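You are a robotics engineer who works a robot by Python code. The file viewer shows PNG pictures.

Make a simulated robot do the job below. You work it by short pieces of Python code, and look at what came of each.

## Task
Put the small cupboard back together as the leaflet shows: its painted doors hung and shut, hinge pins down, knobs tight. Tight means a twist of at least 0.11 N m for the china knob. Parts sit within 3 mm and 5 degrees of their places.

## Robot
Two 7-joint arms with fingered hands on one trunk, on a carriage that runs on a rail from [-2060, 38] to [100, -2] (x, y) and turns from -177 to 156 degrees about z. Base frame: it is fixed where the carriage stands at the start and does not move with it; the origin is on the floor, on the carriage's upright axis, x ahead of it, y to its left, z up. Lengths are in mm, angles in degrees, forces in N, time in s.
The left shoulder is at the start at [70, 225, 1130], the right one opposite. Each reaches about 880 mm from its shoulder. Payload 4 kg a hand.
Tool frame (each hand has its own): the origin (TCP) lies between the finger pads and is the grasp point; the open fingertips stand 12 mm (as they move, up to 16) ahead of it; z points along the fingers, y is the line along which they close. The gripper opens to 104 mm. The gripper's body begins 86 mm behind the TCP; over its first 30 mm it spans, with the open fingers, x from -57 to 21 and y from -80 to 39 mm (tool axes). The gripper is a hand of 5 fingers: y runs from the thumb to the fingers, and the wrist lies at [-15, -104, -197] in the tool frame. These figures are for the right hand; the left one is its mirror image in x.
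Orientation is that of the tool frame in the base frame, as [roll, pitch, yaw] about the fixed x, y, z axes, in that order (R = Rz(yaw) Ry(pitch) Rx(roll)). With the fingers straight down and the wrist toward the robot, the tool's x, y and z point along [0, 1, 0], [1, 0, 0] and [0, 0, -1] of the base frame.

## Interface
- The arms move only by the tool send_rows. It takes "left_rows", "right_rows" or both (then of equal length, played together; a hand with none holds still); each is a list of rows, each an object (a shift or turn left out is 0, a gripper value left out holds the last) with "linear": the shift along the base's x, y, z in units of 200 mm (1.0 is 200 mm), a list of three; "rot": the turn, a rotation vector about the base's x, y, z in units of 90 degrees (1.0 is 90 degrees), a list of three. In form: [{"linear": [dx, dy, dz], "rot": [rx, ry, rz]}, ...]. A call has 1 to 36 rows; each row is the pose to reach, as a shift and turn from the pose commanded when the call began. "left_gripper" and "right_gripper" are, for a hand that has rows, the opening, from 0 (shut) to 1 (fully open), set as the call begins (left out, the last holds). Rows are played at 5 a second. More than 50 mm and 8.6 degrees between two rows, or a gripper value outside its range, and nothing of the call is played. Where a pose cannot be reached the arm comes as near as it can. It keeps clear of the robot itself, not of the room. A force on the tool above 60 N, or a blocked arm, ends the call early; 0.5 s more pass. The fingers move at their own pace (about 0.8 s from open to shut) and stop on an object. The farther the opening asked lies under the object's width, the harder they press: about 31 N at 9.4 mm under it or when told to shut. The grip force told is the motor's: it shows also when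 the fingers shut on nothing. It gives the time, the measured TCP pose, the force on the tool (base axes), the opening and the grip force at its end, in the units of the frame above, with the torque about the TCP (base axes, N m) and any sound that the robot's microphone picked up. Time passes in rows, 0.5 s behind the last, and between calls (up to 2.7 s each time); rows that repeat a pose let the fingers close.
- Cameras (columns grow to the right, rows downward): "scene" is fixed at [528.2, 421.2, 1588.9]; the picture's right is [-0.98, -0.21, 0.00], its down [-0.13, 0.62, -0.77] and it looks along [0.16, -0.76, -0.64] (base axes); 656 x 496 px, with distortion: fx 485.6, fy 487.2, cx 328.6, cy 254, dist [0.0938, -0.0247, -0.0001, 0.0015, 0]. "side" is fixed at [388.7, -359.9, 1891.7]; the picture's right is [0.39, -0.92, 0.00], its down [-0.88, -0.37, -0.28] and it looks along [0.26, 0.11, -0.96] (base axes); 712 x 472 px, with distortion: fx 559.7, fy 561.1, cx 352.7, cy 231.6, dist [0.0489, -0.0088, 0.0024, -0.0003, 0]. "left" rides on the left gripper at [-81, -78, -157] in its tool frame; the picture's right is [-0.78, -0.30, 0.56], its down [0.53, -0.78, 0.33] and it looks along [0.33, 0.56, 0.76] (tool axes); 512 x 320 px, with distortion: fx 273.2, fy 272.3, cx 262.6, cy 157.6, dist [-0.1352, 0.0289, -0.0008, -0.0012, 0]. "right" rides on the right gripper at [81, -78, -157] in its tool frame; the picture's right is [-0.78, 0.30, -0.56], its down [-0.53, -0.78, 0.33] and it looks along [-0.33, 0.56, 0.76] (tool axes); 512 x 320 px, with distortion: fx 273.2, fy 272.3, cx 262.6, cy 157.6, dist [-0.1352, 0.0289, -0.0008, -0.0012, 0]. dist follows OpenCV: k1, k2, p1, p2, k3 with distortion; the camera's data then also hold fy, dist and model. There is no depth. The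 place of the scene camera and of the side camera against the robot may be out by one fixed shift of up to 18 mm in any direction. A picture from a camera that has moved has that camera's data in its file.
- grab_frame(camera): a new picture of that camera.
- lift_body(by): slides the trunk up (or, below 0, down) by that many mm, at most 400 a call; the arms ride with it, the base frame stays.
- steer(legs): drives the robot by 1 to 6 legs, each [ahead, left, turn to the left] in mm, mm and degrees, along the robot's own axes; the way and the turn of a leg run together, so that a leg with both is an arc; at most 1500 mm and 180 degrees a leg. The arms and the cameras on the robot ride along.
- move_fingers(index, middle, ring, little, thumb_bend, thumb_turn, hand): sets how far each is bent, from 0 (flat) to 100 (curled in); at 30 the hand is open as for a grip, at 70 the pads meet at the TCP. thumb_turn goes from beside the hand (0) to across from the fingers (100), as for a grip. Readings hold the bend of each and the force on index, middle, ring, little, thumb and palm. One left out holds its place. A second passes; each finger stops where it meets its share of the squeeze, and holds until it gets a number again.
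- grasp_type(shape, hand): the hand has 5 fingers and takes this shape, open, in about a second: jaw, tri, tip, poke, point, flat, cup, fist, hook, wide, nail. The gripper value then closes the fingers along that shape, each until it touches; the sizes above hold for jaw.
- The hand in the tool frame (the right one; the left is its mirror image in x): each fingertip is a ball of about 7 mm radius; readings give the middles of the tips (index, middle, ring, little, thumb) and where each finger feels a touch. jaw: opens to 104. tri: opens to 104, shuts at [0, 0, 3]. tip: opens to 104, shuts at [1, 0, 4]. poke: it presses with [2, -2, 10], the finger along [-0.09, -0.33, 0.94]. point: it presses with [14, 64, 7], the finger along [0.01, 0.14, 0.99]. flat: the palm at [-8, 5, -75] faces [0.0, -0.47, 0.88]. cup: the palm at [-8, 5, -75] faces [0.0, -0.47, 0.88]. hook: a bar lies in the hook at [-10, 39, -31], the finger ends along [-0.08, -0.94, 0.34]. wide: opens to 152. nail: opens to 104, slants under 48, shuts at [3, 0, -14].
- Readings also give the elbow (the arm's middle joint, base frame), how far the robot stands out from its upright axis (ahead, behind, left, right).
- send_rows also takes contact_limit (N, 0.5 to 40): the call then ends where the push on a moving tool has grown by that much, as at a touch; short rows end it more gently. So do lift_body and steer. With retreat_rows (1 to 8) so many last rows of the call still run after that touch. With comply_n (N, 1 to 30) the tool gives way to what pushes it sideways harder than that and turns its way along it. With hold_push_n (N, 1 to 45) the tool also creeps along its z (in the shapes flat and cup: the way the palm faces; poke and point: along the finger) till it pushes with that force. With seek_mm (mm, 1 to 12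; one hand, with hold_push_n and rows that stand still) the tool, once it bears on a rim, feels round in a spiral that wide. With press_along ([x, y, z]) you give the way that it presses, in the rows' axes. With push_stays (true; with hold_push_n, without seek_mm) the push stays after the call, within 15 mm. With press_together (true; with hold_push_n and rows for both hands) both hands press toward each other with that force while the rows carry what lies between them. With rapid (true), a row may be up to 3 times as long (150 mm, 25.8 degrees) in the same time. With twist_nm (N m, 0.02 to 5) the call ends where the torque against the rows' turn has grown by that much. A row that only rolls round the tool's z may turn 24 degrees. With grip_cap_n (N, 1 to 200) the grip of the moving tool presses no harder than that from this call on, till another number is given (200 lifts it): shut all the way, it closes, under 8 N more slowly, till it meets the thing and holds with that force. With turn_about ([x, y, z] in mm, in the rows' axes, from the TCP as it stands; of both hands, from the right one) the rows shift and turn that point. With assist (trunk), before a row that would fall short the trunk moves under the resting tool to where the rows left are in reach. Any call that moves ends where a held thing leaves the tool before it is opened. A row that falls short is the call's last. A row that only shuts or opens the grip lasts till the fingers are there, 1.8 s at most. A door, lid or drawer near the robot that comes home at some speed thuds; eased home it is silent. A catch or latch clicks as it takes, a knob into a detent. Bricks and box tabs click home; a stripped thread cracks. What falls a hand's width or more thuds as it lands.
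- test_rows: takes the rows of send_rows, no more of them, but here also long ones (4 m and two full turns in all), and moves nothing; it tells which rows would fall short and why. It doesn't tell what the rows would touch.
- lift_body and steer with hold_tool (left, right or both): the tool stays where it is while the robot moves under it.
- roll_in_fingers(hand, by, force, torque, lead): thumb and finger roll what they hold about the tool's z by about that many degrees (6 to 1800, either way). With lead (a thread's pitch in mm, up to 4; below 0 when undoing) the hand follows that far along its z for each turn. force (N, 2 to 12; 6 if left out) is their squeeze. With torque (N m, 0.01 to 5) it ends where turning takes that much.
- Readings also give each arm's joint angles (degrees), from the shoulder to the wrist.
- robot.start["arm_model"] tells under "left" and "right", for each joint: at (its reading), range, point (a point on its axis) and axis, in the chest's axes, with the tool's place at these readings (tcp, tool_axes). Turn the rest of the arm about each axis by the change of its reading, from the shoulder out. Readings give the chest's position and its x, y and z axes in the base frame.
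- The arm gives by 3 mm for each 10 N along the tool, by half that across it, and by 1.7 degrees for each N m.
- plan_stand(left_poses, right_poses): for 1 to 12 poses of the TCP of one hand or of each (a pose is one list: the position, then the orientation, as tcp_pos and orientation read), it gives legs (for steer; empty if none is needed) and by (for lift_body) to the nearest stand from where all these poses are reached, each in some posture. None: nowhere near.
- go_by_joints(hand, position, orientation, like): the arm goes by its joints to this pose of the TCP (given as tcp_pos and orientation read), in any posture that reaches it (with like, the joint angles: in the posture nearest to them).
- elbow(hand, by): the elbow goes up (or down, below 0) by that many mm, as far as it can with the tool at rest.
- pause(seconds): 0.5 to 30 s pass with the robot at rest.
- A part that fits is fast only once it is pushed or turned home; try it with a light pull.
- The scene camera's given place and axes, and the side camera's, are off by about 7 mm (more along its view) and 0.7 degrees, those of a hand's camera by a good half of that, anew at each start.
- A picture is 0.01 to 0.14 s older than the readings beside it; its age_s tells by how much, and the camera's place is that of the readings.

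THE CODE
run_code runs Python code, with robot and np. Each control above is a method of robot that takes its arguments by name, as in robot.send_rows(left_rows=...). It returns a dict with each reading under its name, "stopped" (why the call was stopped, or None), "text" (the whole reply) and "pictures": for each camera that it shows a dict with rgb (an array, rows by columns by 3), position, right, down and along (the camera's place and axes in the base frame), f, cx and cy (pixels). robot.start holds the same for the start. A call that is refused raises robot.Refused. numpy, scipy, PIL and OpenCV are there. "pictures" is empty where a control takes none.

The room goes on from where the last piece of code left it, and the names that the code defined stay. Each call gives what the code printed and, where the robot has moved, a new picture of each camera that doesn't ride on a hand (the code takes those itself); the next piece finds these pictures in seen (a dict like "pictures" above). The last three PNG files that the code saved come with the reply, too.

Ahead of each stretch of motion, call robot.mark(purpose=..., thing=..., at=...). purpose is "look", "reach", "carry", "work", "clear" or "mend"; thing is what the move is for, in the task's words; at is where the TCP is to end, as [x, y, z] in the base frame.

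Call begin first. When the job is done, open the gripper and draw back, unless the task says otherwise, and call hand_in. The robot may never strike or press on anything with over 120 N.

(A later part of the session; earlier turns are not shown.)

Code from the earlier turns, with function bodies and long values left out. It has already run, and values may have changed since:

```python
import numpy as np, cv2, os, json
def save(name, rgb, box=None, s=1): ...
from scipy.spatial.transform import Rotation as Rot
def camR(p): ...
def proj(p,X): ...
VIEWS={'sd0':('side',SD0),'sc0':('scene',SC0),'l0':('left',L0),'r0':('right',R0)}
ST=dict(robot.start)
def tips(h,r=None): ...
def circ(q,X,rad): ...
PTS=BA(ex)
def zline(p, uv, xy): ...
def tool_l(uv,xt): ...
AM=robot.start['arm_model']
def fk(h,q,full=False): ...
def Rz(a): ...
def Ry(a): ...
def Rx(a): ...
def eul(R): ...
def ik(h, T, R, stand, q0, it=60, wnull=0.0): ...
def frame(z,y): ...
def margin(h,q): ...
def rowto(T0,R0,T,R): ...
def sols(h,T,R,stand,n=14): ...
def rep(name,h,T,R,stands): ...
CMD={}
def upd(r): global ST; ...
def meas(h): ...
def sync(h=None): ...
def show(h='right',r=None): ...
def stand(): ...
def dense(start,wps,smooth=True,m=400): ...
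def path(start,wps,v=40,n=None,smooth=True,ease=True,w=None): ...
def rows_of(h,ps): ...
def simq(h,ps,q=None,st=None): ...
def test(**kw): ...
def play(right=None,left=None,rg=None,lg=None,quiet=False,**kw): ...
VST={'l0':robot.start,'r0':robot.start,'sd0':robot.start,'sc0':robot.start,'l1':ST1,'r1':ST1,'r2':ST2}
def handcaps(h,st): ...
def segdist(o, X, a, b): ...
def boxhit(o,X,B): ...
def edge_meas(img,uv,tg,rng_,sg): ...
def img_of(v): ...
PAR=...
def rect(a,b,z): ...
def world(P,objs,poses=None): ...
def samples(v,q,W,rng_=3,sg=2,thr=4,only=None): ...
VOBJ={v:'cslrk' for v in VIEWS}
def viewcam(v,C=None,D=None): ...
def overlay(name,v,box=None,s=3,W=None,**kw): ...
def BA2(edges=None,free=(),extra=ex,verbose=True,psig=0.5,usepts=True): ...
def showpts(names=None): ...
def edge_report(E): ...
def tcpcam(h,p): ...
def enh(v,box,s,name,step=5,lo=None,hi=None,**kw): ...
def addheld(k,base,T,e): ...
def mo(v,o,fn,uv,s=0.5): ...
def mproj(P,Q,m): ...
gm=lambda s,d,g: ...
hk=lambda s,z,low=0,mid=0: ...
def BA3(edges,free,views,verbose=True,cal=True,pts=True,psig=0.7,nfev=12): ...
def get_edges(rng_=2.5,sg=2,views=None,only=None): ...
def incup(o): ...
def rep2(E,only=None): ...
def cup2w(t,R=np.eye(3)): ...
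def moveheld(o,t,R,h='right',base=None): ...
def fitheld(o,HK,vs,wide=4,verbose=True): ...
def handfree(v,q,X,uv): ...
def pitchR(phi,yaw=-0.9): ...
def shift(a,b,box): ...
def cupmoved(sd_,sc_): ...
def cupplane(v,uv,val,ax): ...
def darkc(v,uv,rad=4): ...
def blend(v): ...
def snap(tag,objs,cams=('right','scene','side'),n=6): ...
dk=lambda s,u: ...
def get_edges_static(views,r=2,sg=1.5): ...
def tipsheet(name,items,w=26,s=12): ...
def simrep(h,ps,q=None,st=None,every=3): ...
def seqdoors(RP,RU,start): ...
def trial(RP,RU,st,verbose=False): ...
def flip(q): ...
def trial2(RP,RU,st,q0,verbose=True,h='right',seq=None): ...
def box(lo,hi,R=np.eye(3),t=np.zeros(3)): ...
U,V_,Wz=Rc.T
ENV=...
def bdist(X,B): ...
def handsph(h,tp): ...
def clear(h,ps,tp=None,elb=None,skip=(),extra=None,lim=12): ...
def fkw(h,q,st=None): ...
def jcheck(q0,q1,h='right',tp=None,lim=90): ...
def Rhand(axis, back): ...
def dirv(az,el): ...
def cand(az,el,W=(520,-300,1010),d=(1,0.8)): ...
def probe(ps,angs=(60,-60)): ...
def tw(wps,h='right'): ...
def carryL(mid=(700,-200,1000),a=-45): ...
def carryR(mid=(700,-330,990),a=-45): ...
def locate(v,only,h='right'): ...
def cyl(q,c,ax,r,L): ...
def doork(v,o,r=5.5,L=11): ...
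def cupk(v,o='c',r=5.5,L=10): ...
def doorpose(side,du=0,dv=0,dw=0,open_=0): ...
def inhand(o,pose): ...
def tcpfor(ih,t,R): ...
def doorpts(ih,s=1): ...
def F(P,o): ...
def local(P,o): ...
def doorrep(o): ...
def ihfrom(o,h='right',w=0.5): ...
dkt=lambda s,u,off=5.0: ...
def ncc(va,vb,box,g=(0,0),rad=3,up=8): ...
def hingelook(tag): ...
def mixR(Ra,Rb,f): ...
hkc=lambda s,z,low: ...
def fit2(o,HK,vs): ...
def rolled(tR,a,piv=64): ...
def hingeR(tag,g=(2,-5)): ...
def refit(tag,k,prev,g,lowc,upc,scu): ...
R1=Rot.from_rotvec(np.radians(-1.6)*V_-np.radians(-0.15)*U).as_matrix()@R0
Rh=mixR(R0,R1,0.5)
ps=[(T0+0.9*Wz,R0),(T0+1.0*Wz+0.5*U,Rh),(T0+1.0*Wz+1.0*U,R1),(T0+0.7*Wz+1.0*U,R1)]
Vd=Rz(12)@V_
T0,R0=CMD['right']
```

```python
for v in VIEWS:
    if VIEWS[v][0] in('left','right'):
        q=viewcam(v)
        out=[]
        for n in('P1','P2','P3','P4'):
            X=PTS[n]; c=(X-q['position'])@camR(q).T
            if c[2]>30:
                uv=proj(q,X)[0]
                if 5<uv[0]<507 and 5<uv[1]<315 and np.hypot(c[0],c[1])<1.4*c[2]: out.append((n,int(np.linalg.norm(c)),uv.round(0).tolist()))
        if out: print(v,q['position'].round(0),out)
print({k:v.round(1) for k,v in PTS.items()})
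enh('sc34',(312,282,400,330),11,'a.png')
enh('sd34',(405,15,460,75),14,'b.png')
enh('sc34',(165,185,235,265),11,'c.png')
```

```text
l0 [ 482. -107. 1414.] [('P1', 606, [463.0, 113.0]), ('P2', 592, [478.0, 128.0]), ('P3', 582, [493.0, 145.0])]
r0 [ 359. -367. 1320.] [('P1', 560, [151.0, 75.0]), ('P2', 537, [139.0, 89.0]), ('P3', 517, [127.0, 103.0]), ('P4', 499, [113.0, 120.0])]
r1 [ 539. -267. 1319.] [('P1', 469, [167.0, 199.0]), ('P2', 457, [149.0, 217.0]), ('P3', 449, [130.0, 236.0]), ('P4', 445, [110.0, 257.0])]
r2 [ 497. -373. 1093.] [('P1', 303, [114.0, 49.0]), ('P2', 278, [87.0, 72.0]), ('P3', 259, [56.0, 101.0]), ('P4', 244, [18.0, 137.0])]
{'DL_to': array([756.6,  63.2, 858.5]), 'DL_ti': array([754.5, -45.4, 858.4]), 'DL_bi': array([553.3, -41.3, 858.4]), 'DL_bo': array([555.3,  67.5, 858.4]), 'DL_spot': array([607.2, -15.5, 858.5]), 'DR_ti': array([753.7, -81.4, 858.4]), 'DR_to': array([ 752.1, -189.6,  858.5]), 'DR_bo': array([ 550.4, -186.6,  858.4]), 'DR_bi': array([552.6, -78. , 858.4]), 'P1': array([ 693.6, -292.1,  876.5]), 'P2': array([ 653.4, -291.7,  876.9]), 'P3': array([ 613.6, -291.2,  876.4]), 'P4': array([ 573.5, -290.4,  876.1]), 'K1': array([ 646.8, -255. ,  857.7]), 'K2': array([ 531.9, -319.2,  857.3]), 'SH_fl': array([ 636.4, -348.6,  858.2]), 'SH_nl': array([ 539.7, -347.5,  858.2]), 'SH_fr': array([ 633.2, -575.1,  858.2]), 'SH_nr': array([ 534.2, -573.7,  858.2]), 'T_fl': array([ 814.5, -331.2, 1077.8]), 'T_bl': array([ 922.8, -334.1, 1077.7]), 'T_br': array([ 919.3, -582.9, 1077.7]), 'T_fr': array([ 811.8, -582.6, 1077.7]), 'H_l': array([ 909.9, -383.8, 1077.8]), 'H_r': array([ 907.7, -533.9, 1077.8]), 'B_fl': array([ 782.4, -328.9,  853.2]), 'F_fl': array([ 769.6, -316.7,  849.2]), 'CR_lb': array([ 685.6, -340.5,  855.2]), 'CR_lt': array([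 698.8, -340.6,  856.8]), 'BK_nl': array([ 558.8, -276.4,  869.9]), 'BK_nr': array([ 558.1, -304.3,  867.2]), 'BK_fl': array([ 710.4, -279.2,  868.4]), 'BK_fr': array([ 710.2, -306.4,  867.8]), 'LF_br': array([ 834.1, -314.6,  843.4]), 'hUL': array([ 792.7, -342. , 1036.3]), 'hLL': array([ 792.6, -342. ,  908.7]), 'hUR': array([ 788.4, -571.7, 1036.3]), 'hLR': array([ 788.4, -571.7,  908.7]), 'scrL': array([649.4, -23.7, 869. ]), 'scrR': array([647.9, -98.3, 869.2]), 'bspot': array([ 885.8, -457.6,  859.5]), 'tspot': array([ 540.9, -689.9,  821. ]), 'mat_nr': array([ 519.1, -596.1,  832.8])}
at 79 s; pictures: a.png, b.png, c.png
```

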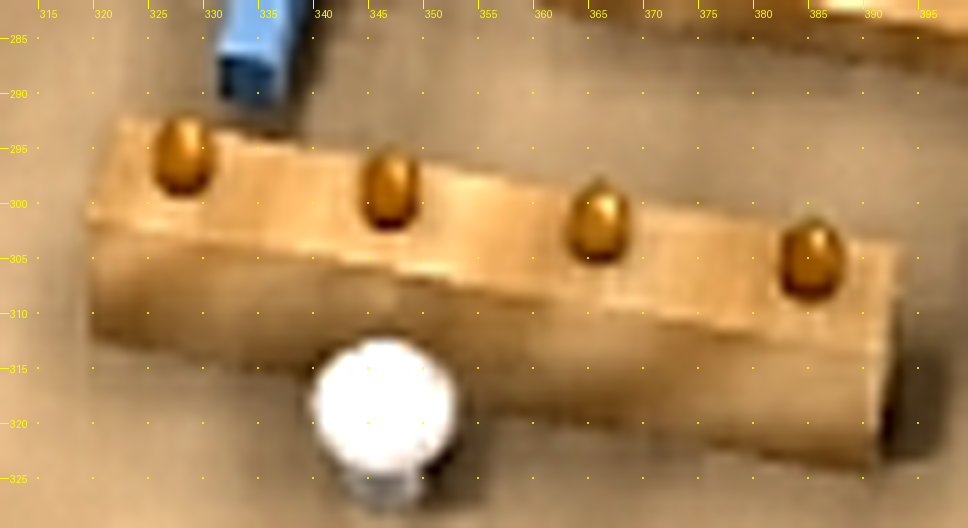

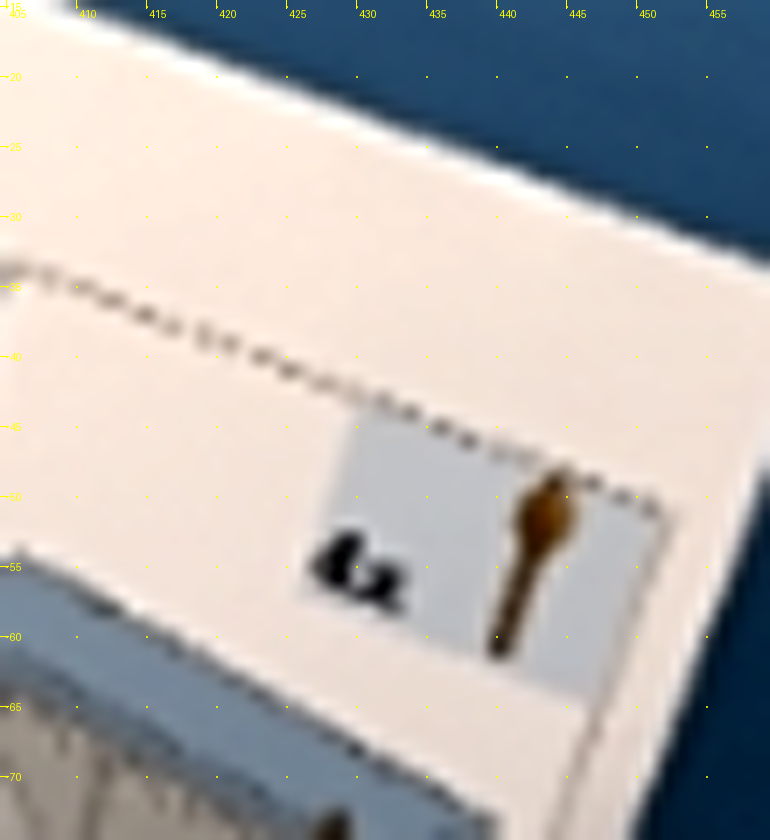

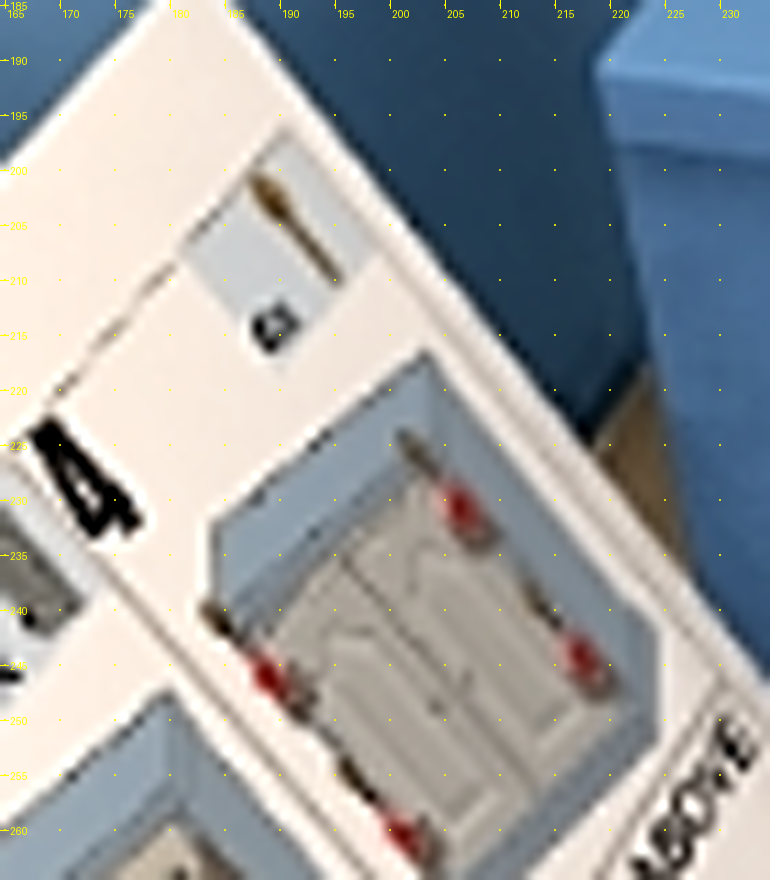

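```python
def cupR(p,h,roll=0):
    p,h=np.radians([p,h]); z=np.array([np.cos(p)*np.cos(h),np.cos(p)*np.sin(h),-np.sin(p)]); y=np.array([np.sin(h),-np.cos(h),0]); return frame(z,y)@Rz(roll)
print(cupR(45,0).round(2))
Rc,tc=F(PAR,'c')
HG={k:tc+Rc@[PAR['hu'],s*PAR['hv'],PAR[z]] for k,s,z in(('UL',1,'hz1'),('LL',1,'hz2'),('UR',-1,'hz1'),('LR',-1,'hz2'))}; print(HG)
T0,R0=CMD['right']; zt=R0[:,2]*[1,1,0]
Tb=T0-70*zt+[0,0,40]
def rollpath(Ra,Rb,f):
    # roll about tool z first in the positive sense
    return mixR(Ra@Rz(90),Rb,f)
for p in(30,45,60):
  for hp in(0,-20):
    Rk=cupR(p,hp); P=PTS['P4']+[0,0,1.5]
    pre=[(Tb,R0),(Tb+[-40,60,70],R0@Rz(90)),(P+[-20,0,70],Rk),(P,Rk),(P+[0,0,50],Rk)]
    print(p,hp,'pick',tw(pre))
    for k,h in(('UL',-18),('LL',-18),('UR',25),('LR',25)):
        Rh=cupR(p,h); print('    ',k,tw(pre+[(HG[k]+[-40,0,48],Rh),(HG[k]+[0,0,48],Rh),(HG[k]+[0,0,7],Rh)])[:200])
```

```text
[[ 0.71  0.    0.71]
 [ 0.   -1.    0.  ]
 [ 0.71  0.   -0.71]]
{'UL': array([ 791.93223864, -341.66553628, 1037.23573581]), 'LL': array([ 791.93223864, -341.66553628,  909.31051877]), 'UR': array([ 787.79918725, -570.91075093, 1037.23573581]), 'LR': array([ 787.79918725, -570.91075093,  909.31051877])}
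30 0 pick right hand would fall short: row 3, 4, 5 (row 3: joint 4 at its end (1 is at the shoulder); short by 53.0 mm and 57.0 degrees; the last pose is in reach with the trunk moved by 100.0 mm; with assist the robot looks for a place from which the rows are in reach)
     UL right hand would fall short: row 3, 4, 5, 6 (row 3: joint 4 at its end (1 is at the shoulder); short by 53.0 mm and 57.0 degrees; another posture of the arm reaches the last pose; with assist the robo
     LL right hand would fall short: row 3, 4, 5, 6 (row 3: joint 4 at its end (1 is at the shoulder); short by 53.0 mm and 57.0 degrees; another posture of the arm reaches the last pose; with assist the robo
     UR right hand would fall short: row 3, 4, 5, 6 (row 3: joint 4 at its end (1 is at the shoulder); short by 53.0 mm and 57.0 degrees; another posture of the arm reaches the last pose; with assist the robo
     LR right hand would fall short: row 3, 4, 5, 6 (row 3: joint 4 at its end (1 is at the shoulder); short by 53.0 mm and 57.0 degrees; another posture of the arm reaches the last pose; with assist the robo
30 -20 pick right hand would fall short: row 3, 4 (row 3: joint 4 at its end (1 is at the shoulder); short by 34.0 mm and 36.0 degrees; another posture of the arm reaches the last pose; with assist the robot looks for a place from which the rows are in reach)
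     UL right hand would fall short: row 3, 4 (row 3: joint 4 at its end (1 is at the shoulder); short by 34.0 mm and 36.0 degrees; another posture of the arm reaches the last pose; with assist the robot look
     LL right hand would fall short: row 3, 4 (row 3: joint 4 at its end (1 is at the shoulder); short by 34.0 mm and 36.0 degrees; another posture of the arm reaches the last pose; with assist the robot look
     UR right hand would fall short: row 3, 4 (row 3: joint 4 at its end (1 is at the shoulder); short by 34.0 mm and 36.0 degrees; another posture of the arm reaches the last pose; with assist the robot look
     LR right hand would fall short: row 3, 4 (row 3: joint 4 at its end (1 is at the shoulder); short by 34.0 mm and 36.0 degrees; another posture of the arm reaches the last pose; with assist the robot look
45 0 pick right hand would fall short: row 3, 4, 5 (row 3: joint 6, 7 at its end (1 is at the shoulder); short by 87.0 mm and 96.0 degrees; the last pose is in reach with the trunk moved by 100.0 mm; with assist the robot looks for a place from which the rows are in reach)
     UL right hand would fall short: row 3, 4, 5, 6, 7, 8 (row 3: joint 6, 7 at its end (1 is at the shoulder); short by 87.0 mm and 96.0 degrees; another posture of the arm reaches the last pose; with assist
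     LL right hand would fall short: row 3, 4, 5 (row 3: joint 6, 7 at its end (1 is at the shoulder); short by 87.0 mm and 96.0 degrees; another posture of the arm reaches the last pose; with assist the robo
     UR right hand would fall short: row 3, 4, 5, 6 (row 3: joint 6, 7 at its end (1 is at the shoulder); short by 87.0 mm and 96.0 degrees; another posture of the arm reaches the last pose; with assist the r
     LR right hand would fall short: row 3, 4, 5, 6 (row 3: joint 6, 7 at its end (1 is at the shoulder); short by 87.0 mm and 96.0 degrees; another posture of the arm reaches the last pose; with assist the r
45 -20 pick right hand would fall short: row 3 (row 3: joint 4 at its end (1 is at the shoulder); short by 7.0 mm and 6.0 degrees; another posture of the arm reaches the last pose; with assist the robot looks for a place from which the rows are in reach)
     UL right hand would fall short: row 3, 6, 7, 8 (row 3: joint 4 at its end (1 is at the shoulder); short by 7.0 mm and 6.0 degrees; another posture of the arm reaches the last pose; with assist the robot 
     LL right hand would fall short: row 3 (row 3: joint 4 at its end (1 is at the shoulder); short by 7.0 mm and 6.0 degrees; another posture of the arm reaches the last pose; with assist the robot looks for
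     UR right hand would fall short: row 3 (row 3: joint 4 at its end (1 is at the shoulder); short by 7.0 mm and 6.0 degrees; another posture of the arm reaches the last pose; with assist the robot looks for
     LR right hand would fall short: row 3 (row 3: joint 4 at its end (1 is at the shoulder); short by 7.0 mm and 6.0 degrees; another posture of the arm reaches the last pose; with assist the robot looks for
60 0 pick right hand would fall short: row 3, 4, 5 (row 3: joint 6, 7 at its end (1 is at the shoulder); short by 100.0 mm and 109.0 degrees; the last pose is in reach with the trunk moved by 50.0 mm; with assist the robot looks for a place from which the rows are in reach)
     UL right hand would fall short: row 3, 4, 5, 6, 7, 8 (row 3: joint 6, 7 at its end (1 is at the shoulder); short by 100.0 mm and 109.0 degrees; another posture of the arm reaches the last pose; with assi
     LL right hand would fall short: row 3, 4, 5, 6, 7, 8 (row 3: joint 6, 7 at its end (1 is at the shoulder); short by 100.0 mm and 109.0 degrees; another posture of the arm reaches the last pose; with assi
     UR right hand would fall short: row 3, 4, 5, 6 (row 3: joint 6, 7 at its end (1 is at the shoulder); short by 100.0 mm and 109.0 degrees; another posture of the arm reaches the last pose; with assist the
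     LR right hand would fall short: row 3, 4, 5, 6 (row 3: joint 6, 7 at its end (1 is at the shoulder); short by 100.0 mm and 109.0 degrees; another posture of the arm reaches the last pose; with assist the
60 -20 pick every row is in reach
     UL right hand would fall short: row 6, 7, 8 (row 6: joint 7 at its end (1 is at the shoulder); short by 136.0 mm and 2.0 degrees; another posture of the arm reaches the last pose; with assist the robot l
     LL right hand would fall short: row 6, 7, 8 (row 6: joint 2, 7 at its end (1 is at the shoulder); short by 61.0 mm and 1.0 degrees; another posture of the arm reaches the last pose; with assist the robot
     UR every row is in reach
     LR every row is in reach
at 79 s; pictures: scene, side
```

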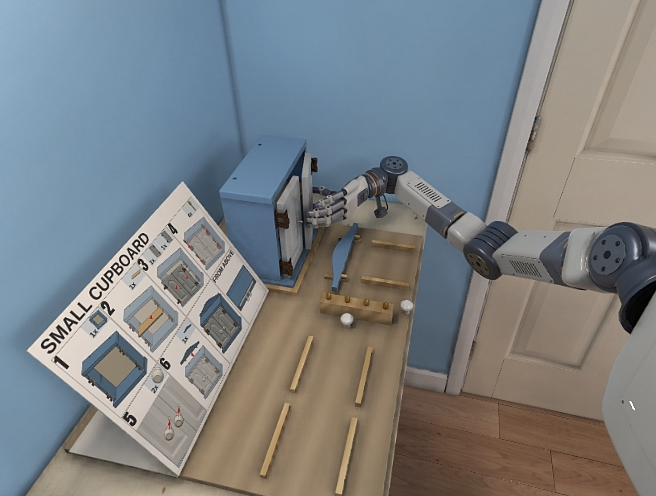

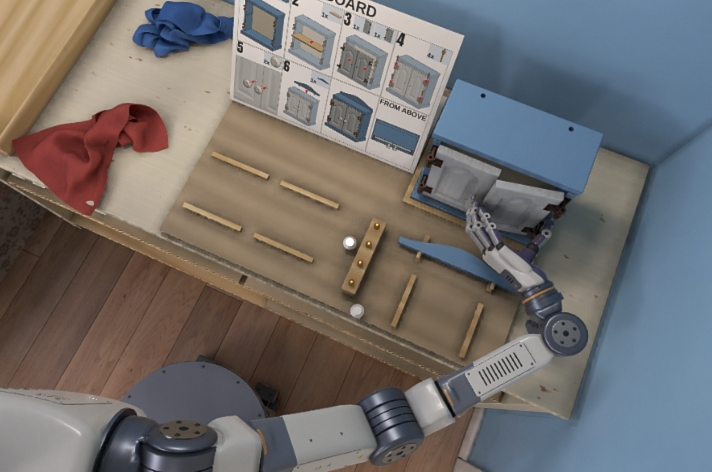

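```python
RGN=np.array(AM['right']['range'])
def proR(p,h): return cupR(p,h)@Rz(180)
def margin(q): return np.minimum(q-RGN[:,0],RGN[:,1]-q).min()
def swivel_sols(T,R,st,h='right',seeds=None):
    out=[]
    for s in seeds or SEEDS:
        q,e,P=ik(h,T,R,st,s,it=40,wnull=0.15)
        if e<1: out.append((margin(q),q,P[3]))
    return sorted(out,key=lambda a:-a[0])
SEEDS=[[10,45,35,85,105,-60,-120],[0,60,20,100,100,-60,0],[0,40,0,100,0,-40,0],[-30,100,30,100,140,-40,-40],[10,30,20,100,-60,40,90],[10,30,20,100,60,-40,60]]
import time; t0=time.time()
st=stand()
for fam,fn in(('B',proR),('A',cupR)):
  for p in(35,45,55):
    for name,T,hs in(('P1',PTS['P1'],(-45,-20,0,20)),('P4',PTS['P4'],(-60,-45,-20,0)),('UL',HG['UL']+[0,0,25],(-20,-45)),('LL',HG['LL']+[0,0,25],(-20,-45)),('UR',HG['UR']+[0,0,25],(25,45)),('LR',HG['LR']+[0,0,25],(25,45))):
        if fam=='B' and name in('UR','LR'): continue
        row=[]
        for h in hs:
            s=swivel_sols(T,fn(p,h),st)
            row.append(f'{h}: '+(f'{s[0][0]:.0f} {s[0][1].round(0).astype(int).tolist()} ez{s[0][2][2]:.0f}' if s else '-'))
        print(fam,p,name,' | '.join(row))
print(time.time()-t0)
```

```text
B 35 P1 -45: 15 [-3, 25, 13, 129, 9, -68, -46] ez824 | -20: 20 [-26, 59, 19, 124, 44, -37, -47] ez970 | 0: 30 [-31, 64, 26, 114, 95, -34, -99] ez998 | 20: 44 [-12, 55, 23, 100, 109, -64, -126] ez943
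B 35 P4 -60: - | -45: - | -20: 2 [-45, 36, 37, 142, 49, -43, -64] ez929 | 0: 12 [-37, 32, 45, 132, 86, -58, -104] ez896
B 35 UL -20: 39 [-9, 91, 18, 105, 83, -36, -55] ez1141 | -45: 33 [-17, 111, 14, 111, 45, -43, 10] ez1246
B 35 LL -20: 40 [-23, 95, 7, 104, 58, -12, -32] ez1152 | -45: 33 [14, 65, -10, 111, 25, -57, -18] ez993
B 45 P1 -45: 17 [-6, 63, 0, 127, 23, -63, -6] ez976 | -20: 23 [-27, 70, 20, 121, 56, -38, -42] ez1023 | 0: 33 [-20, 63, 22, 111, 92, -48, -90] ez986 | 20: 46 [-12, 69, 14, 98, 116, -60, -119] ez1010
B 45 P4 -60: - | -45: - | -20: 4 [-37, 38, 39, 140, 58, -57, -62] ez912 | 0: 13 [-35, 40, 44, 131, 86, -64, -91] ez915
B 45 UL -20: 46 [-17, 99, 23, 98, 100, -39, -60] ez1184 | -45: 38 [46, 71, -20, 106, 51, -73, -25] ez1060
B 45 LL -20: 45 [10, 68, 2, 99, 74, -49, -64] ez1010 | -45: 37 [20, 68, -12, 107, 39, -58, -20] ez1012
B 55 P1 -45: 21 [-29, 102, 7, 123, 31, -40, 32] ez1182 | -20: 28 [-19, 72, 16, 116, 71, -46, -47] ez1027 | 0: 37 [-17, 75, 15, 107, 102, -48, -85] ez1044 | 20: 46 [2, 70, 3, 95, -69, 69, 71] ez1014
B 55 P4 -60: - | -45: - | -20: 7 [-34, 44, 40, 137, 66, -65, -55] ez926 | 0: 16 [-33, 48, 43, 128, 88, -69, -81] ez938
B 55 UL -20: 43 [51, 73, -21, 90, 86, -72, -59] ez1075 | -45: 41 [56, 72, -30, 99, 63, -74, -25] ez1081
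B 55 LL -20: 51 [21, 66, -4, 93, 79, -61, -64] ez1007 | -45: 42 [23, 63, -7, 102, 50, -66, -28] ez991
A 35 P1 -45: 10 [26, -13, 13, 98, -84, -99, 129] ez838 | -20: 17 [12, -6, 8, 116, -63, -88, 114] ez803 | 0: 19 [4, -1, 13, 125, -41, -77, 100] ez792 | 20: 15 [-4, 10, 19, 129, -12, -70, 90] ez795
A 35 P4 -60: 4 [16, -19, 11, 111, -95, -110, 131] ez824 | -45: 8 [7, -15, 5, 121, -86, -104, 124] ez806 | -20: 8 [-7, -8, 2, 136, 114, 91, -66] ez793 | 0: -
A 35 UL -20: 22 [47, -1, 17, 102, -63, -92, 92] ez911 | -45: 17 [57, -6, 22, 81, -90, -97, 114] ez963
A 35 LL -20: 23 [31, 0, 17, 100, -59, -85, 107] ez848 | -45: 16 [45, -7, 23, 79, -84, -93, 127] ez902
A 35 UR 25: 56 [-10, 70, 40, 87, 50, -56, 84] ez1026 | 45: 59 [-7, 74, 39, 72, 83, -53, 47] ez1046
A 35 LR 25: 59 [-6, 55, 35, 85, 41, -47, 77] ez942 | 45: 64 [1, 57, 36, 70, 74, -51, 35] ez955
A 45 P1 -45: 8 [31, -15, 18, 97, -82, -102, 119] ez855 | -20: 16 [18, -7, 11, 114, -62, -95, 103] ez815 | 0: 20 [9, 3, 11, 124, -38, -91, 93] ez798 | 20: 15 [-2, 29, 9, 129, -6, -87, 102] ez834
A 45 P4 -60: 3 [105, 46, -132, 113, 93, -112, -116] ez1180 | -45: 5 [13, -18, 10, 122, -84, -107, 113] ez817 | -20: 8 [0, -11, 6, 136, -65, -98, 100] ez796 | 0: -
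A 45 UL -20: 19 [54, -3, 21, 97, -68, -96, 83] ez944 | -45: 15 [64, -8, 28, 76, -92, -100, 107] ez998
A 45 LL -20: 22 [37, -1, 19, 96, -59, -91, 98] ez870 | -45: 16 [50, -6, 26, 76, -82, -99, 119] ez923
A 45 UR 25: 54 [-12, 78, 37, 85, 54, -61, 83] ez1071 | 45: 57 [-9, 81, 35, 72, 81, -56, 49] ez1083
A 45 LR 25: 59 [-7, 63, 29, 84, 42, -53, 81] ez985 | 45: 61 [1, 62, 31, 71, 67, -54, 40] ez978
A 55 P1 -45: 7 [37, -16, 25, 95, -83, -105, 110] ez877 | -20: 13 [25, -10, 16, 111, -63, -100, 92] ez832 | 0: 17 [17, -1, 14, 121, -42, -98, 80] ez810 | 20: 18 [14, 0, 23, 126, -22, -91, 62] ez803
A 55 P4 -60: 5 [-59, 142, 28, 113, 105, -93, -128] ez1256 | -45: 5 [-57, 142, 26, 121, 94, -92, -132] ez1264 | -20: 9 [8, -14, 11, 134, -66, -104, 87] ez805 | 0: 1 [1, -9, 14, 143, -45, -99, 75] ez794
A 55 UL -20: 17 [62, -6, 28, 90, -75, -97, 76] ez983 | -45: 14 [72, -9, 38, 70, -97, -101, 102] ez1041
A 55 LL -20: 20 [44, -3, 25, 91, -63, -94, 89] ez899 | -45: 14 [56, -7, 33, 72, -84, -101, 112] ez955
A 55 UR 25: 50 [-14, 88, 32, 81, 59, -65, 83] ez1123 | 45: 54 [-12, 88, 31, 71, 81, -58, 50] ez1123
A 55 LR 25: 58 [-8, 75, 19, 82, 46, -57, 85] ez1043 | 45: 58 [3, 67, 24, 72, 63, -57, 44] ez1007
21.021737575531006
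at 79 s; pictures: none, as the robot has not moved
```

```python
def doorbox(side,du,dv,op):
    t,R=cup2w(*doorpose(side,du,dv,0,op)); return box((-100,-54,-12),(100,54,0),R,t)
ENV['doorRs']=doorbox('r',1.2,0.6,12)
T0,R0=CMD['right']; zt=R0[:,2]*[1,1,0]; zt/=np.linalg.norm(zt)
RB=proR(30,15); P4=PTS['P4'].copy()
Tpre=P4+[0,0,1.5]-45*RB[:,2]+[0,0,35]
wps=[(T0-28*zt+3*Wz,R0),(T0-70*zt+35*Wz,mixR(R0,RB,0.25)),(np.array([630,-420,1000.]),mixR(R0,RB,0.7)),(Tpre,RB)]
ps=[(T0-6*zt+0.5*Wz,R0)]+path((T0,R0),wps,v=40)
test(right=ps); print(clear('right',ps,lim=25)); print([p[0].round(0) for p in ps])
print([ (s[0].round(0),s[2][3].round(0)) for s in simq('right',ps)][::4])
for p in(20,30):
  for k in('UL','LL'):
    print(p,k,tw([(Tpre,RB),(P4,proR(p,15)),(P4+[0,0,50],proR(p,15)),(HG[k]+[-40,0,48],proR(p,-25)),(HG[k]+[0,0,48],proR(p,-25)),(HG[k]+[0,0,7],proR(p,-25))])[:200])
```

```text
every row is in reach
right fingertips at the last pose, as now bent (base frame): [[514.0, -237.0, 931.0], [523.0, -235.0, 946.0], [528.0, -232.0, 962.0], [521.0, -240.0, 984.0], [550.0, -365.0, 938.0]]
{'table': (19.1, 'cam', 0), 'board': (17.5, 'cam', 0), 'cup': (11.1, 'th', 0), 'doorL': (18.6, 'mid', 0), 'studL': (10.5, 'mid', 0), 'doorRs': (3.4, 'idx', 0)}
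[array([ 782., -513.,  944.]), array([ 770., -515.,  945.]), array([ 741., -521.,  960.]), array([ 711., -523.,  981.]), array([ 683., -500.,  991.]), array([ 662., -469.,  996.]), array([ 642., -437.,  999.]), array([ 619., -407.,  999.]), array([ 596., -378.,  991.]), array([ 574., -351.,  976.]), array([ 554., -325.,  957.]), array([ 541., -308.,  942.]), array([ 536., -300.,  935.])]
[(array([  18.,   49.,   41.,   52.,  108.,  -88., -170.]), array([ 367., -440.,  932.])), (array([  -1.,   49.,   57.,   79.,  108.,  -92., -144.]), array([ 295., -460.,  917.])), (array([ -16.,   39.,   62.,  114.,  107.,  -89., -119.]), array([ 221., -438.,  882.])), (array([ -25.,   27.,   59.,  131.,  103.,  -86., -115.]), array([ 151., -397.,  858.]))]
20 UL every row is in reach
20 LL every row is in reach
30 UL every row is in reach
30 LL every row is in reach
at 79 s; pictures: scene, side
```

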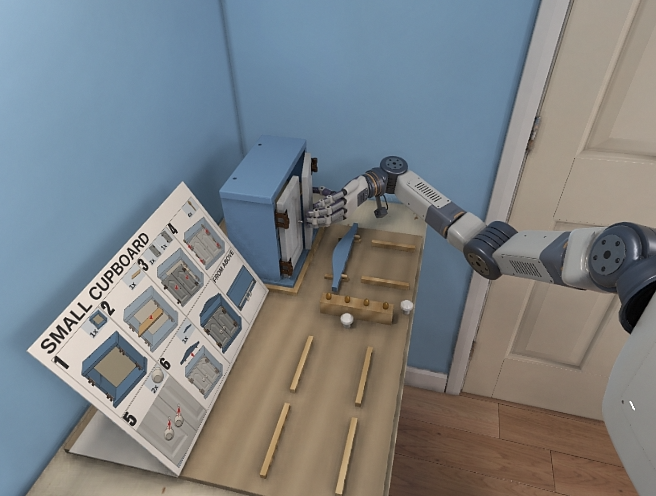

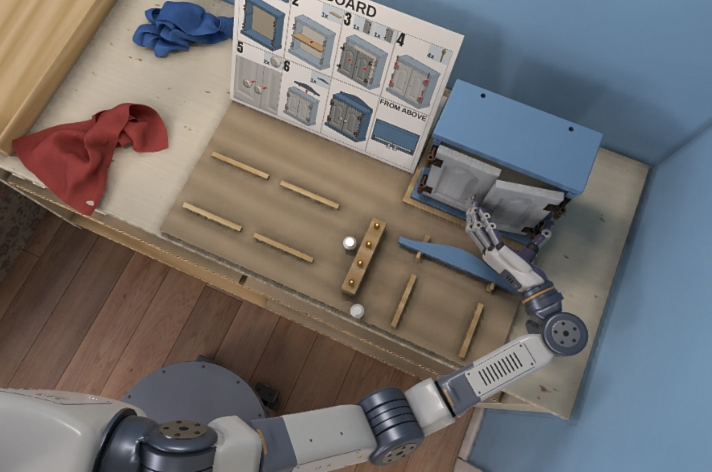

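```python
robot.mark(purpose='reach',thing='hinge pin',at=[float(x) for x in P4+[0,0,1.5]])
r=play(right=ps,rg=0.81)
r=upd(robot.grasp_type(shape='tip',hand='right')); show('right',r)
vs=snap('35','c')
save('a.png',VIEWS['r35'][1]['rgb'],s=2); enh('sc35',(330,220,480,330),6,'b.png'); enh('sd35',(400,130,590,260),5,'c.png')
```

```text
right t 82.4 stopped: None | tcp [ 534.8 -299.5  936.4] err [-1.1  0.9  1.3] [-0.5 -0.1  0. ] | F [0.2, -0.3, -0.1] M [0.02, -0.02, -0.04] | w 123.0 0.0 [0.0, 0.0, 0.1, 0.0, 0.1, 0.1] 
    q [-24.0, 25.5, 60.3, 131.1, 102.0, -88.2, -114.8] elbow [157.5, -387.2, 853.4] chest z 1129.6
   * right joints allow a turn about the tool's z of : [90.0, -70.0]
t 83.3 stopped None
   right_tcp_pos [534.9, -299.9, 936.6]
   right_orientation [-179.0, 60.0, -164.1]
   right_ft_force [-0.6, -0.3, 0.8]
   right_moment [-0.01, -0.02, 0.01]
   right_grip_width 104.1
   right_grip_force 0.2
   right_shape tip
   right_bend [30.0, 90.0, 91.0, 93.0, 30.0, 97.0]
   right_finger forces [0.0, 0.1, 0.0, 0.1, 0.0, 0.0]
   right_fingertips [[-0.6, 59.4, 2.0], [-8.5, -3.1, -42.6], [-25.0, -7.4, -47.6], [-35.8, -9.3, -56.7], [-0.7, -59.7, 2.0]]
   right_joint angles [-24.0, 25.5, 60.4, 131.0, 102.1, -88.3, -114.8]
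   right_elbow [157.2, -387.6, 851.2]
   robot x, y, heading [96.7, -4.4, 14.7]
   chest position [97.8, -3.2, 1129.6]
at 83 s; pictures: scene, side, a.png, b.png, c.png
```

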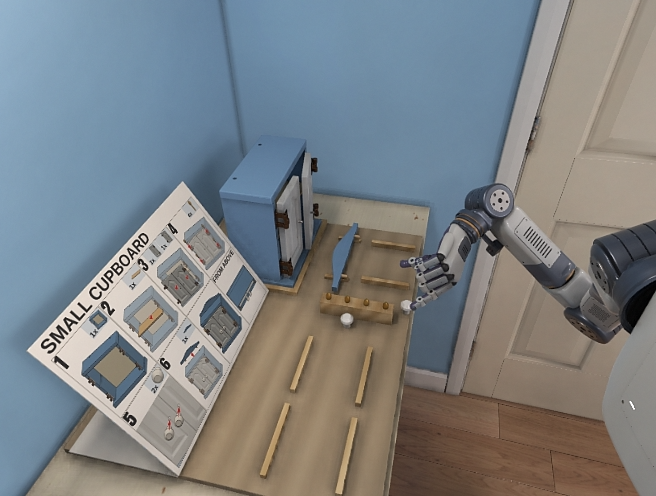

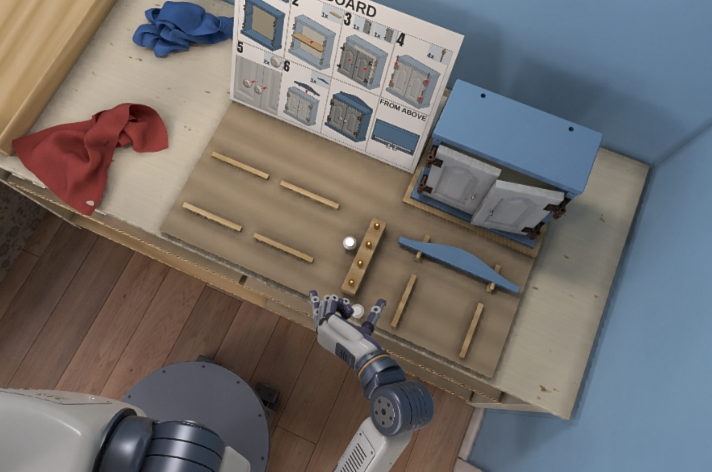

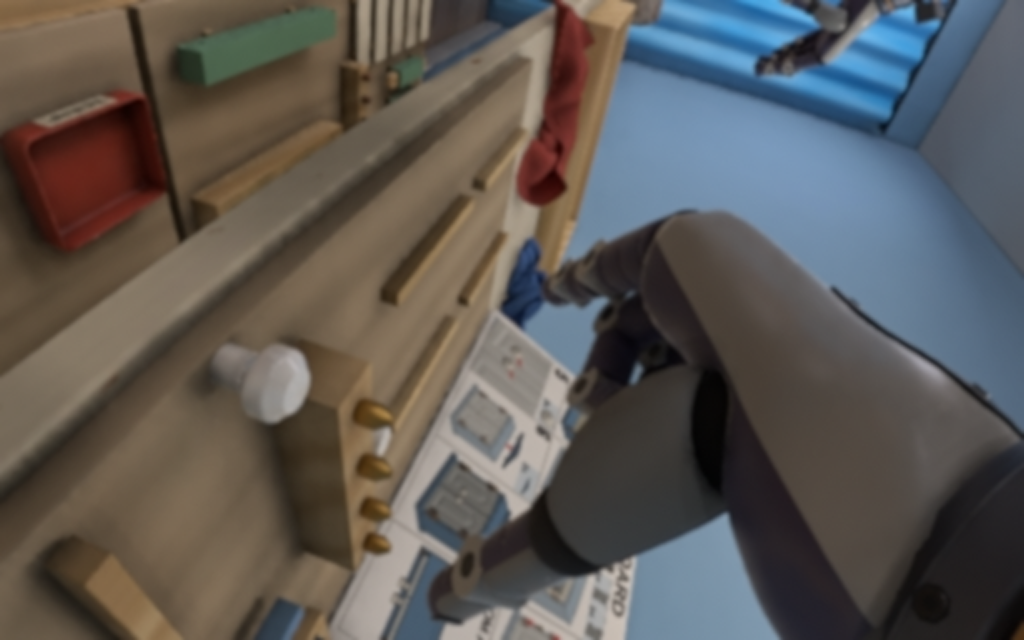

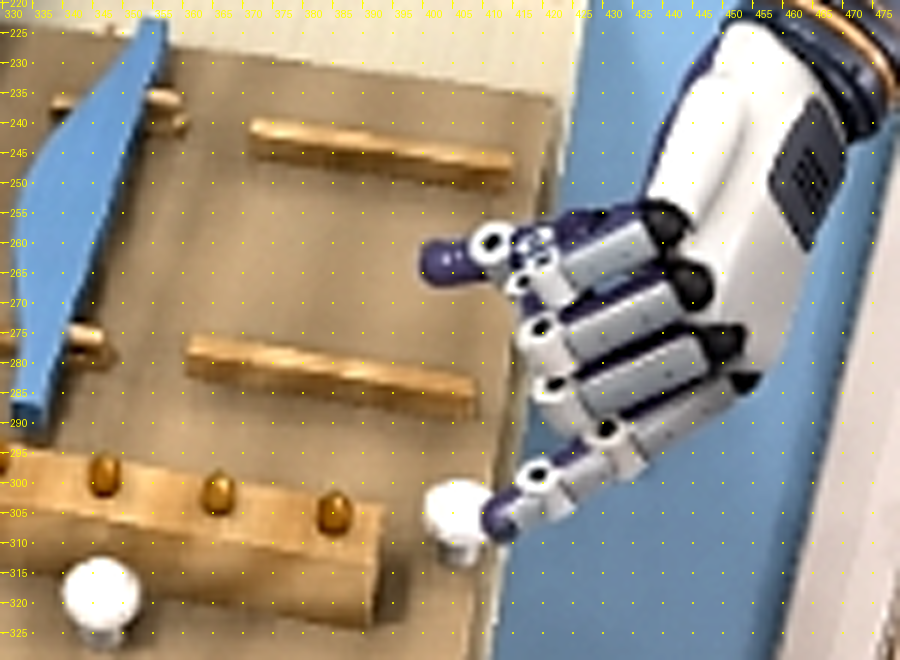

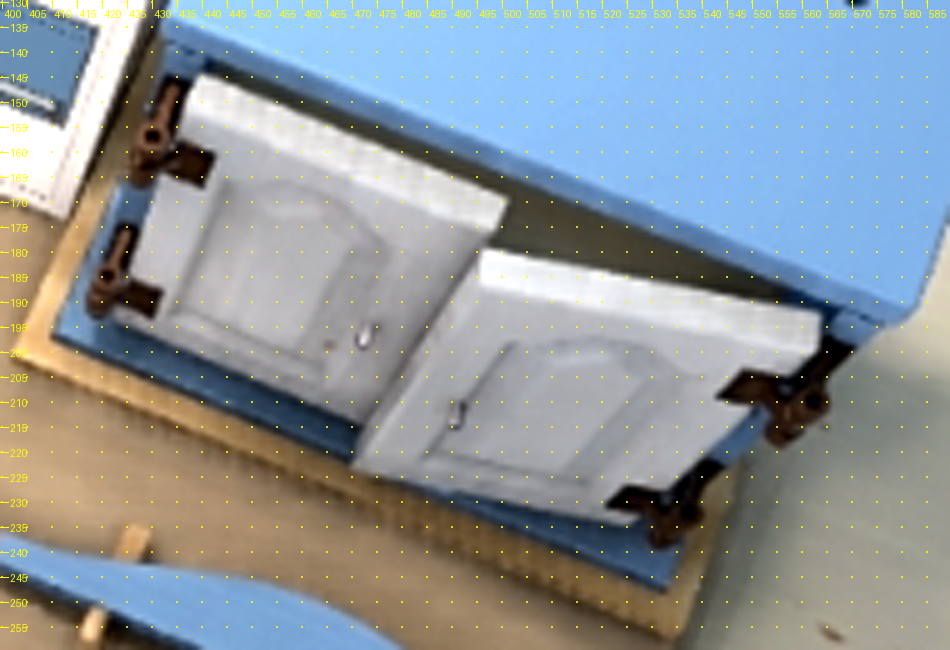

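```python
VOBJ['r35']='ck'
q=viewcam('r35'); Rk,tk=F(PAR,'k'); print(tk)
def pinlines(v,base,ax=np.array([0,0,1.]),r=5.2,L=9):
    q=viewcam(v); return cyl(q,base+ax*L/2,ax,r,L)
Tl,Rl=locate('r35','k')
lines=sum([pinlines('r35',np.array([*PTS[n][:2],PAR['kz']])) for n in('P1','P2','P3','P4')],[])
enh('r35',(165,190,210,245),18,'a.png',lo=10,hi=170)
enh('r35',(165,190,210,285),10,'b.png',lines=lines,lo=10,hi=170)
overlay('c.png','r35',(90,150,230,320),5)
```

```text
[ 633.05833755 -291.30922555  870.43120285]
located [ 535.67 -296.89  937.13] cmd [ 535.89 -300.45  935.09] read [534.9, -299.9, 936.6] rot vs cmd [-0.4  -0.    0.12] VD [ 0.77 -0.15  2.48 -0.12 -0.01 -0.07]
at 83 s; pictures: a.png, b.png, c.png
```

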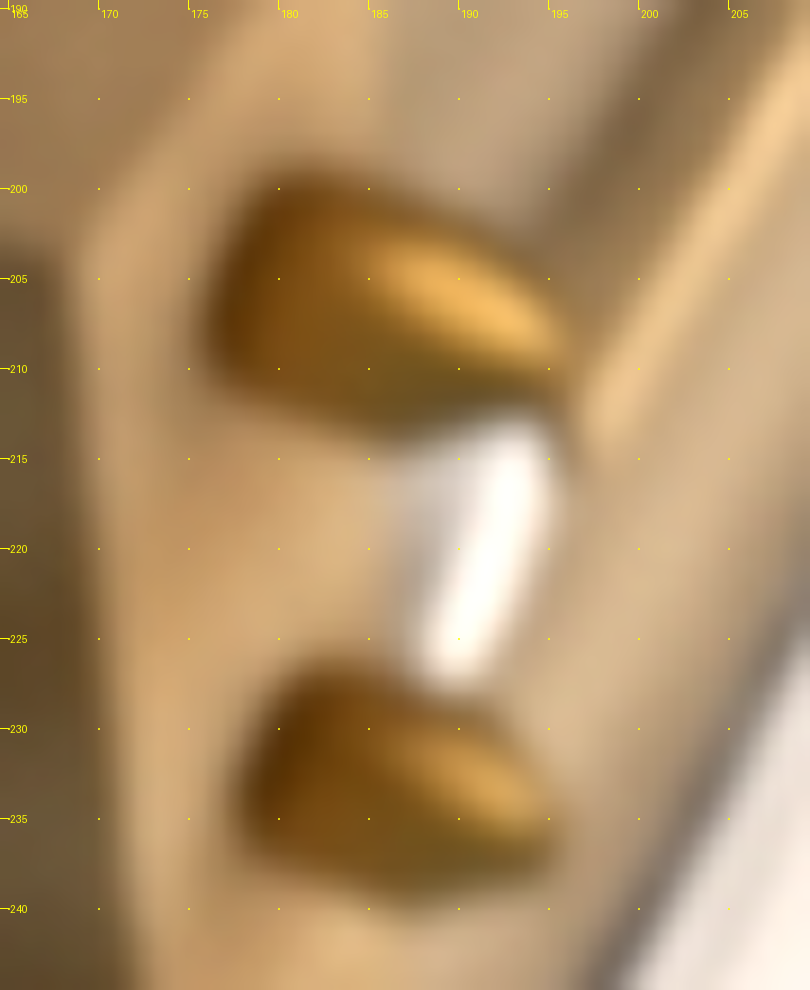

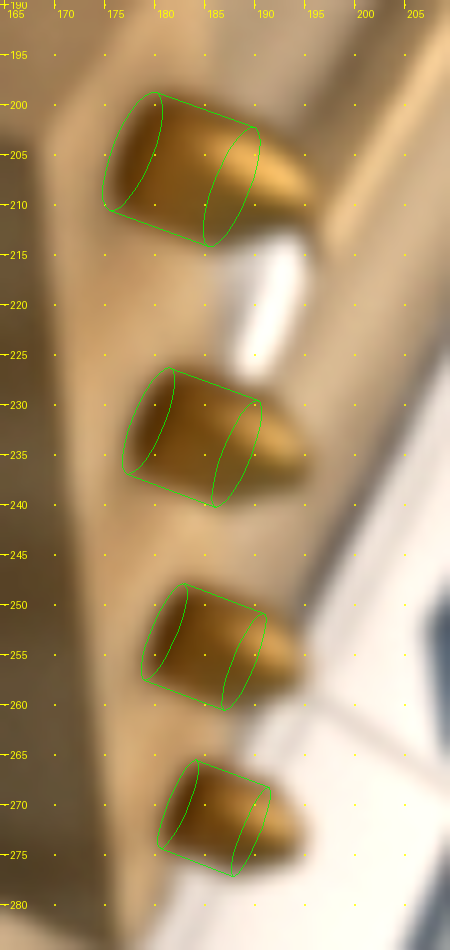

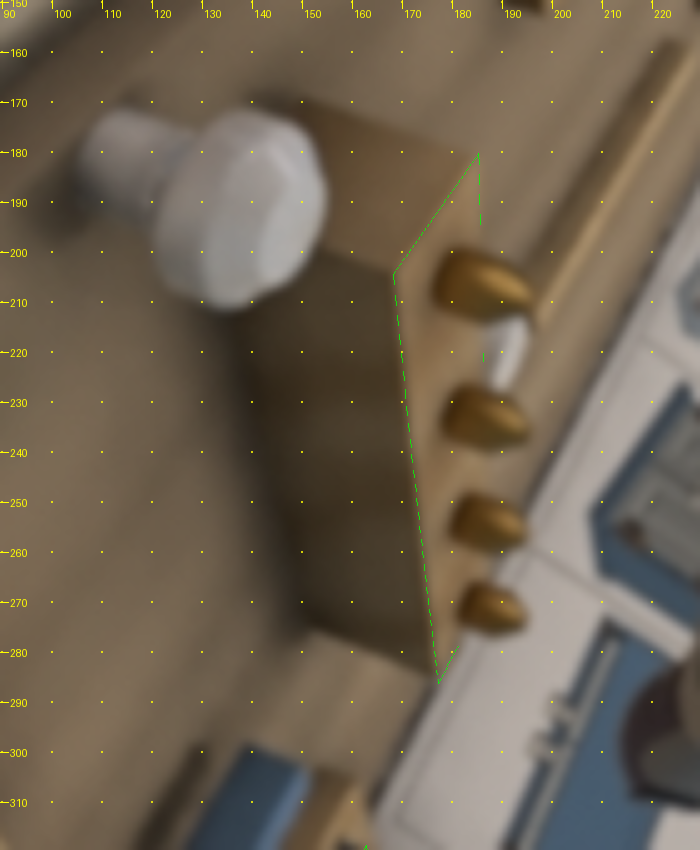

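```python
_hs0=handsph
def handsph(h,tp):
    if ST.get(h+'_shape') not in('tip','nail'): return _hs0(h,tp)
    m=np.array([1 if h=='right' else -1,1,1]); S=[]
    def cap(n,a,b,r0,r1,k=5):
        for t in np.linspace(0,1,k): S.append((n,np.array(a,float)*(1-t)+np.array(b,float)*t,r0*(1-t)+r1*t))
    N,X,Rr=_hs0(h,tp); keep=~np.isin(N,['mid','ring','lit']); tp=np.array(tp,float)
    mcp=np.array([[-10,25,-86],[-28,20,-84],[-44,10,-80]])*m
    pip=np.array([[-10,30,-36],[-28,25,-38],[-43,14,-42]])*m; dip=np.array([[-9,8,-26],[-26,4,-30],[-39,-3,-38]])*m
    for n,a,b,c,d in zip(('mid','ring','lit'),mcp,pip,dip,tp[1:4]): cap(n,a,b,10,10); cap(n,b,c,10,9,4); cap(n,c,d,9,7,3)
    return np.r_[N[keep],[s[0] for s in S]],np.vstack([X[keep],[s[1] for s in S]]),np.r_[Rr[keep],[s[2] for s in S]]
def tippts(op): 
    tp=np.array(ST['right_fingertips'],float); tp[0]=[0,op/2+7,3.5]; tp[4]=[0,-op/2-7,3.5]; return tp
PITCH=25
RB=proR(PITCH,15)
PINCH=np.array([0.5,0,3.5])
def pinchT(X,R): return np.array(X,float)-R@PINCH
G4=np.array([*PTS['P4'][:2],PAR['kz']+8.0])
Tg=pinchT(G4,RB)
ps=path(CMD['right'],[(Tg-26*RB[:,2]+[0,0,12],RB),(Tg-12*RB[:,2],RB)],v=16)
print(len(ps),clear('right',ps,tp=tippts(26),lim=15)); test(right=ps)
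for k in('UL','LL'):
    Rh=proR(PITCH,-22); print(k,clear('right',[(pinchT(HG[k]+[0,0,z],Rh),Rh) for z in(50,30,8)],tp=tippts(11),lim=20))
r=play(right=ps,rg=0.25)
print(ST['right_fingertips'])
vs=snap('36','ck')
Tl,Rl=locate('r36','k')
def tipcirc(v,T=None,R=None,h='right',idx=(0,4)):
    q=viewcam(v); tp=np.array(VST[v][h+'_fingertips'],float)
    if T is None: T,R=meas(h)
    return sum([circ(q,T+R@tp[i],7) for i in idx],[])
enh('r36',(190,150,300,260),8,'a.png'); enh('sd36',(330,260,390,320),14,'b.png'); enh('sc36',(365,275,425,325),14,'c.png')
```

```text
6 {'pins': (6.6, 'idx', 5), 'block': (6.8, 'idx', 5)}
every row is in reach
right fingertips at the last pose, as now bent (base frame): [[546.0, -236.0, 886.0], [526.0, -305.0, 913.0], [529.0, -309.0, 930.0], [527.0, -311.0, 944.0], [577.0, -351.0, 886.0]]
UL {'cup': (9.5, 'idx', 2), 'doorL': (3.6, 'th', 2), 'h1hz1': (3.2, 'idx', 2)}
LL {'cup': (9.5, 'idx', 2), 'h1hz1': (4.0, 'ring', 0), 'doorL': (3.6, 'th', 0), 'h1hz2': (3.2, 'idx', 2)}
right t 85.1 stopped: None | tcp [ 561.8 -295.9  888.1] err [ 1.6 -2.   2.7] [-0.3  0.1  0.3] | F [0.0, -0.2, -0.8] M [-0.02, 0.02, 0.01] | w 26.9 0.0 [0.0, 0.0, 0.1, 0.0, 0.1, 0.0] 
    q [-21.7, 19.5, 53.4, 124.6, 97.1, -84.9, -128.3] elbow [153.6, -354.5, 831.8] chest z 1129.6
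   * right joints allow a turn about the tool's z of : [80.0, -80.0]
[[0.2, 13.7, 2.6], [-8.8, -4.4, -48.2], [-25.3, -7.3, -55.9], [-37.1, -8.0, -63.6], [0.0, -17.8, 1.8]]
located [ 560.1  -293.57  888.91] cmd [ 560.17 -293.94  885.43] read [561.8, -295.9, 888.1] rot vs cmd [-0.24 -0.13  0.34] VD [ 1.16 -1.26  0.11 -0.01 -0.2   0.1 ]
at 85 s; pictures: scene, side, a.png, b.png, c.png
```

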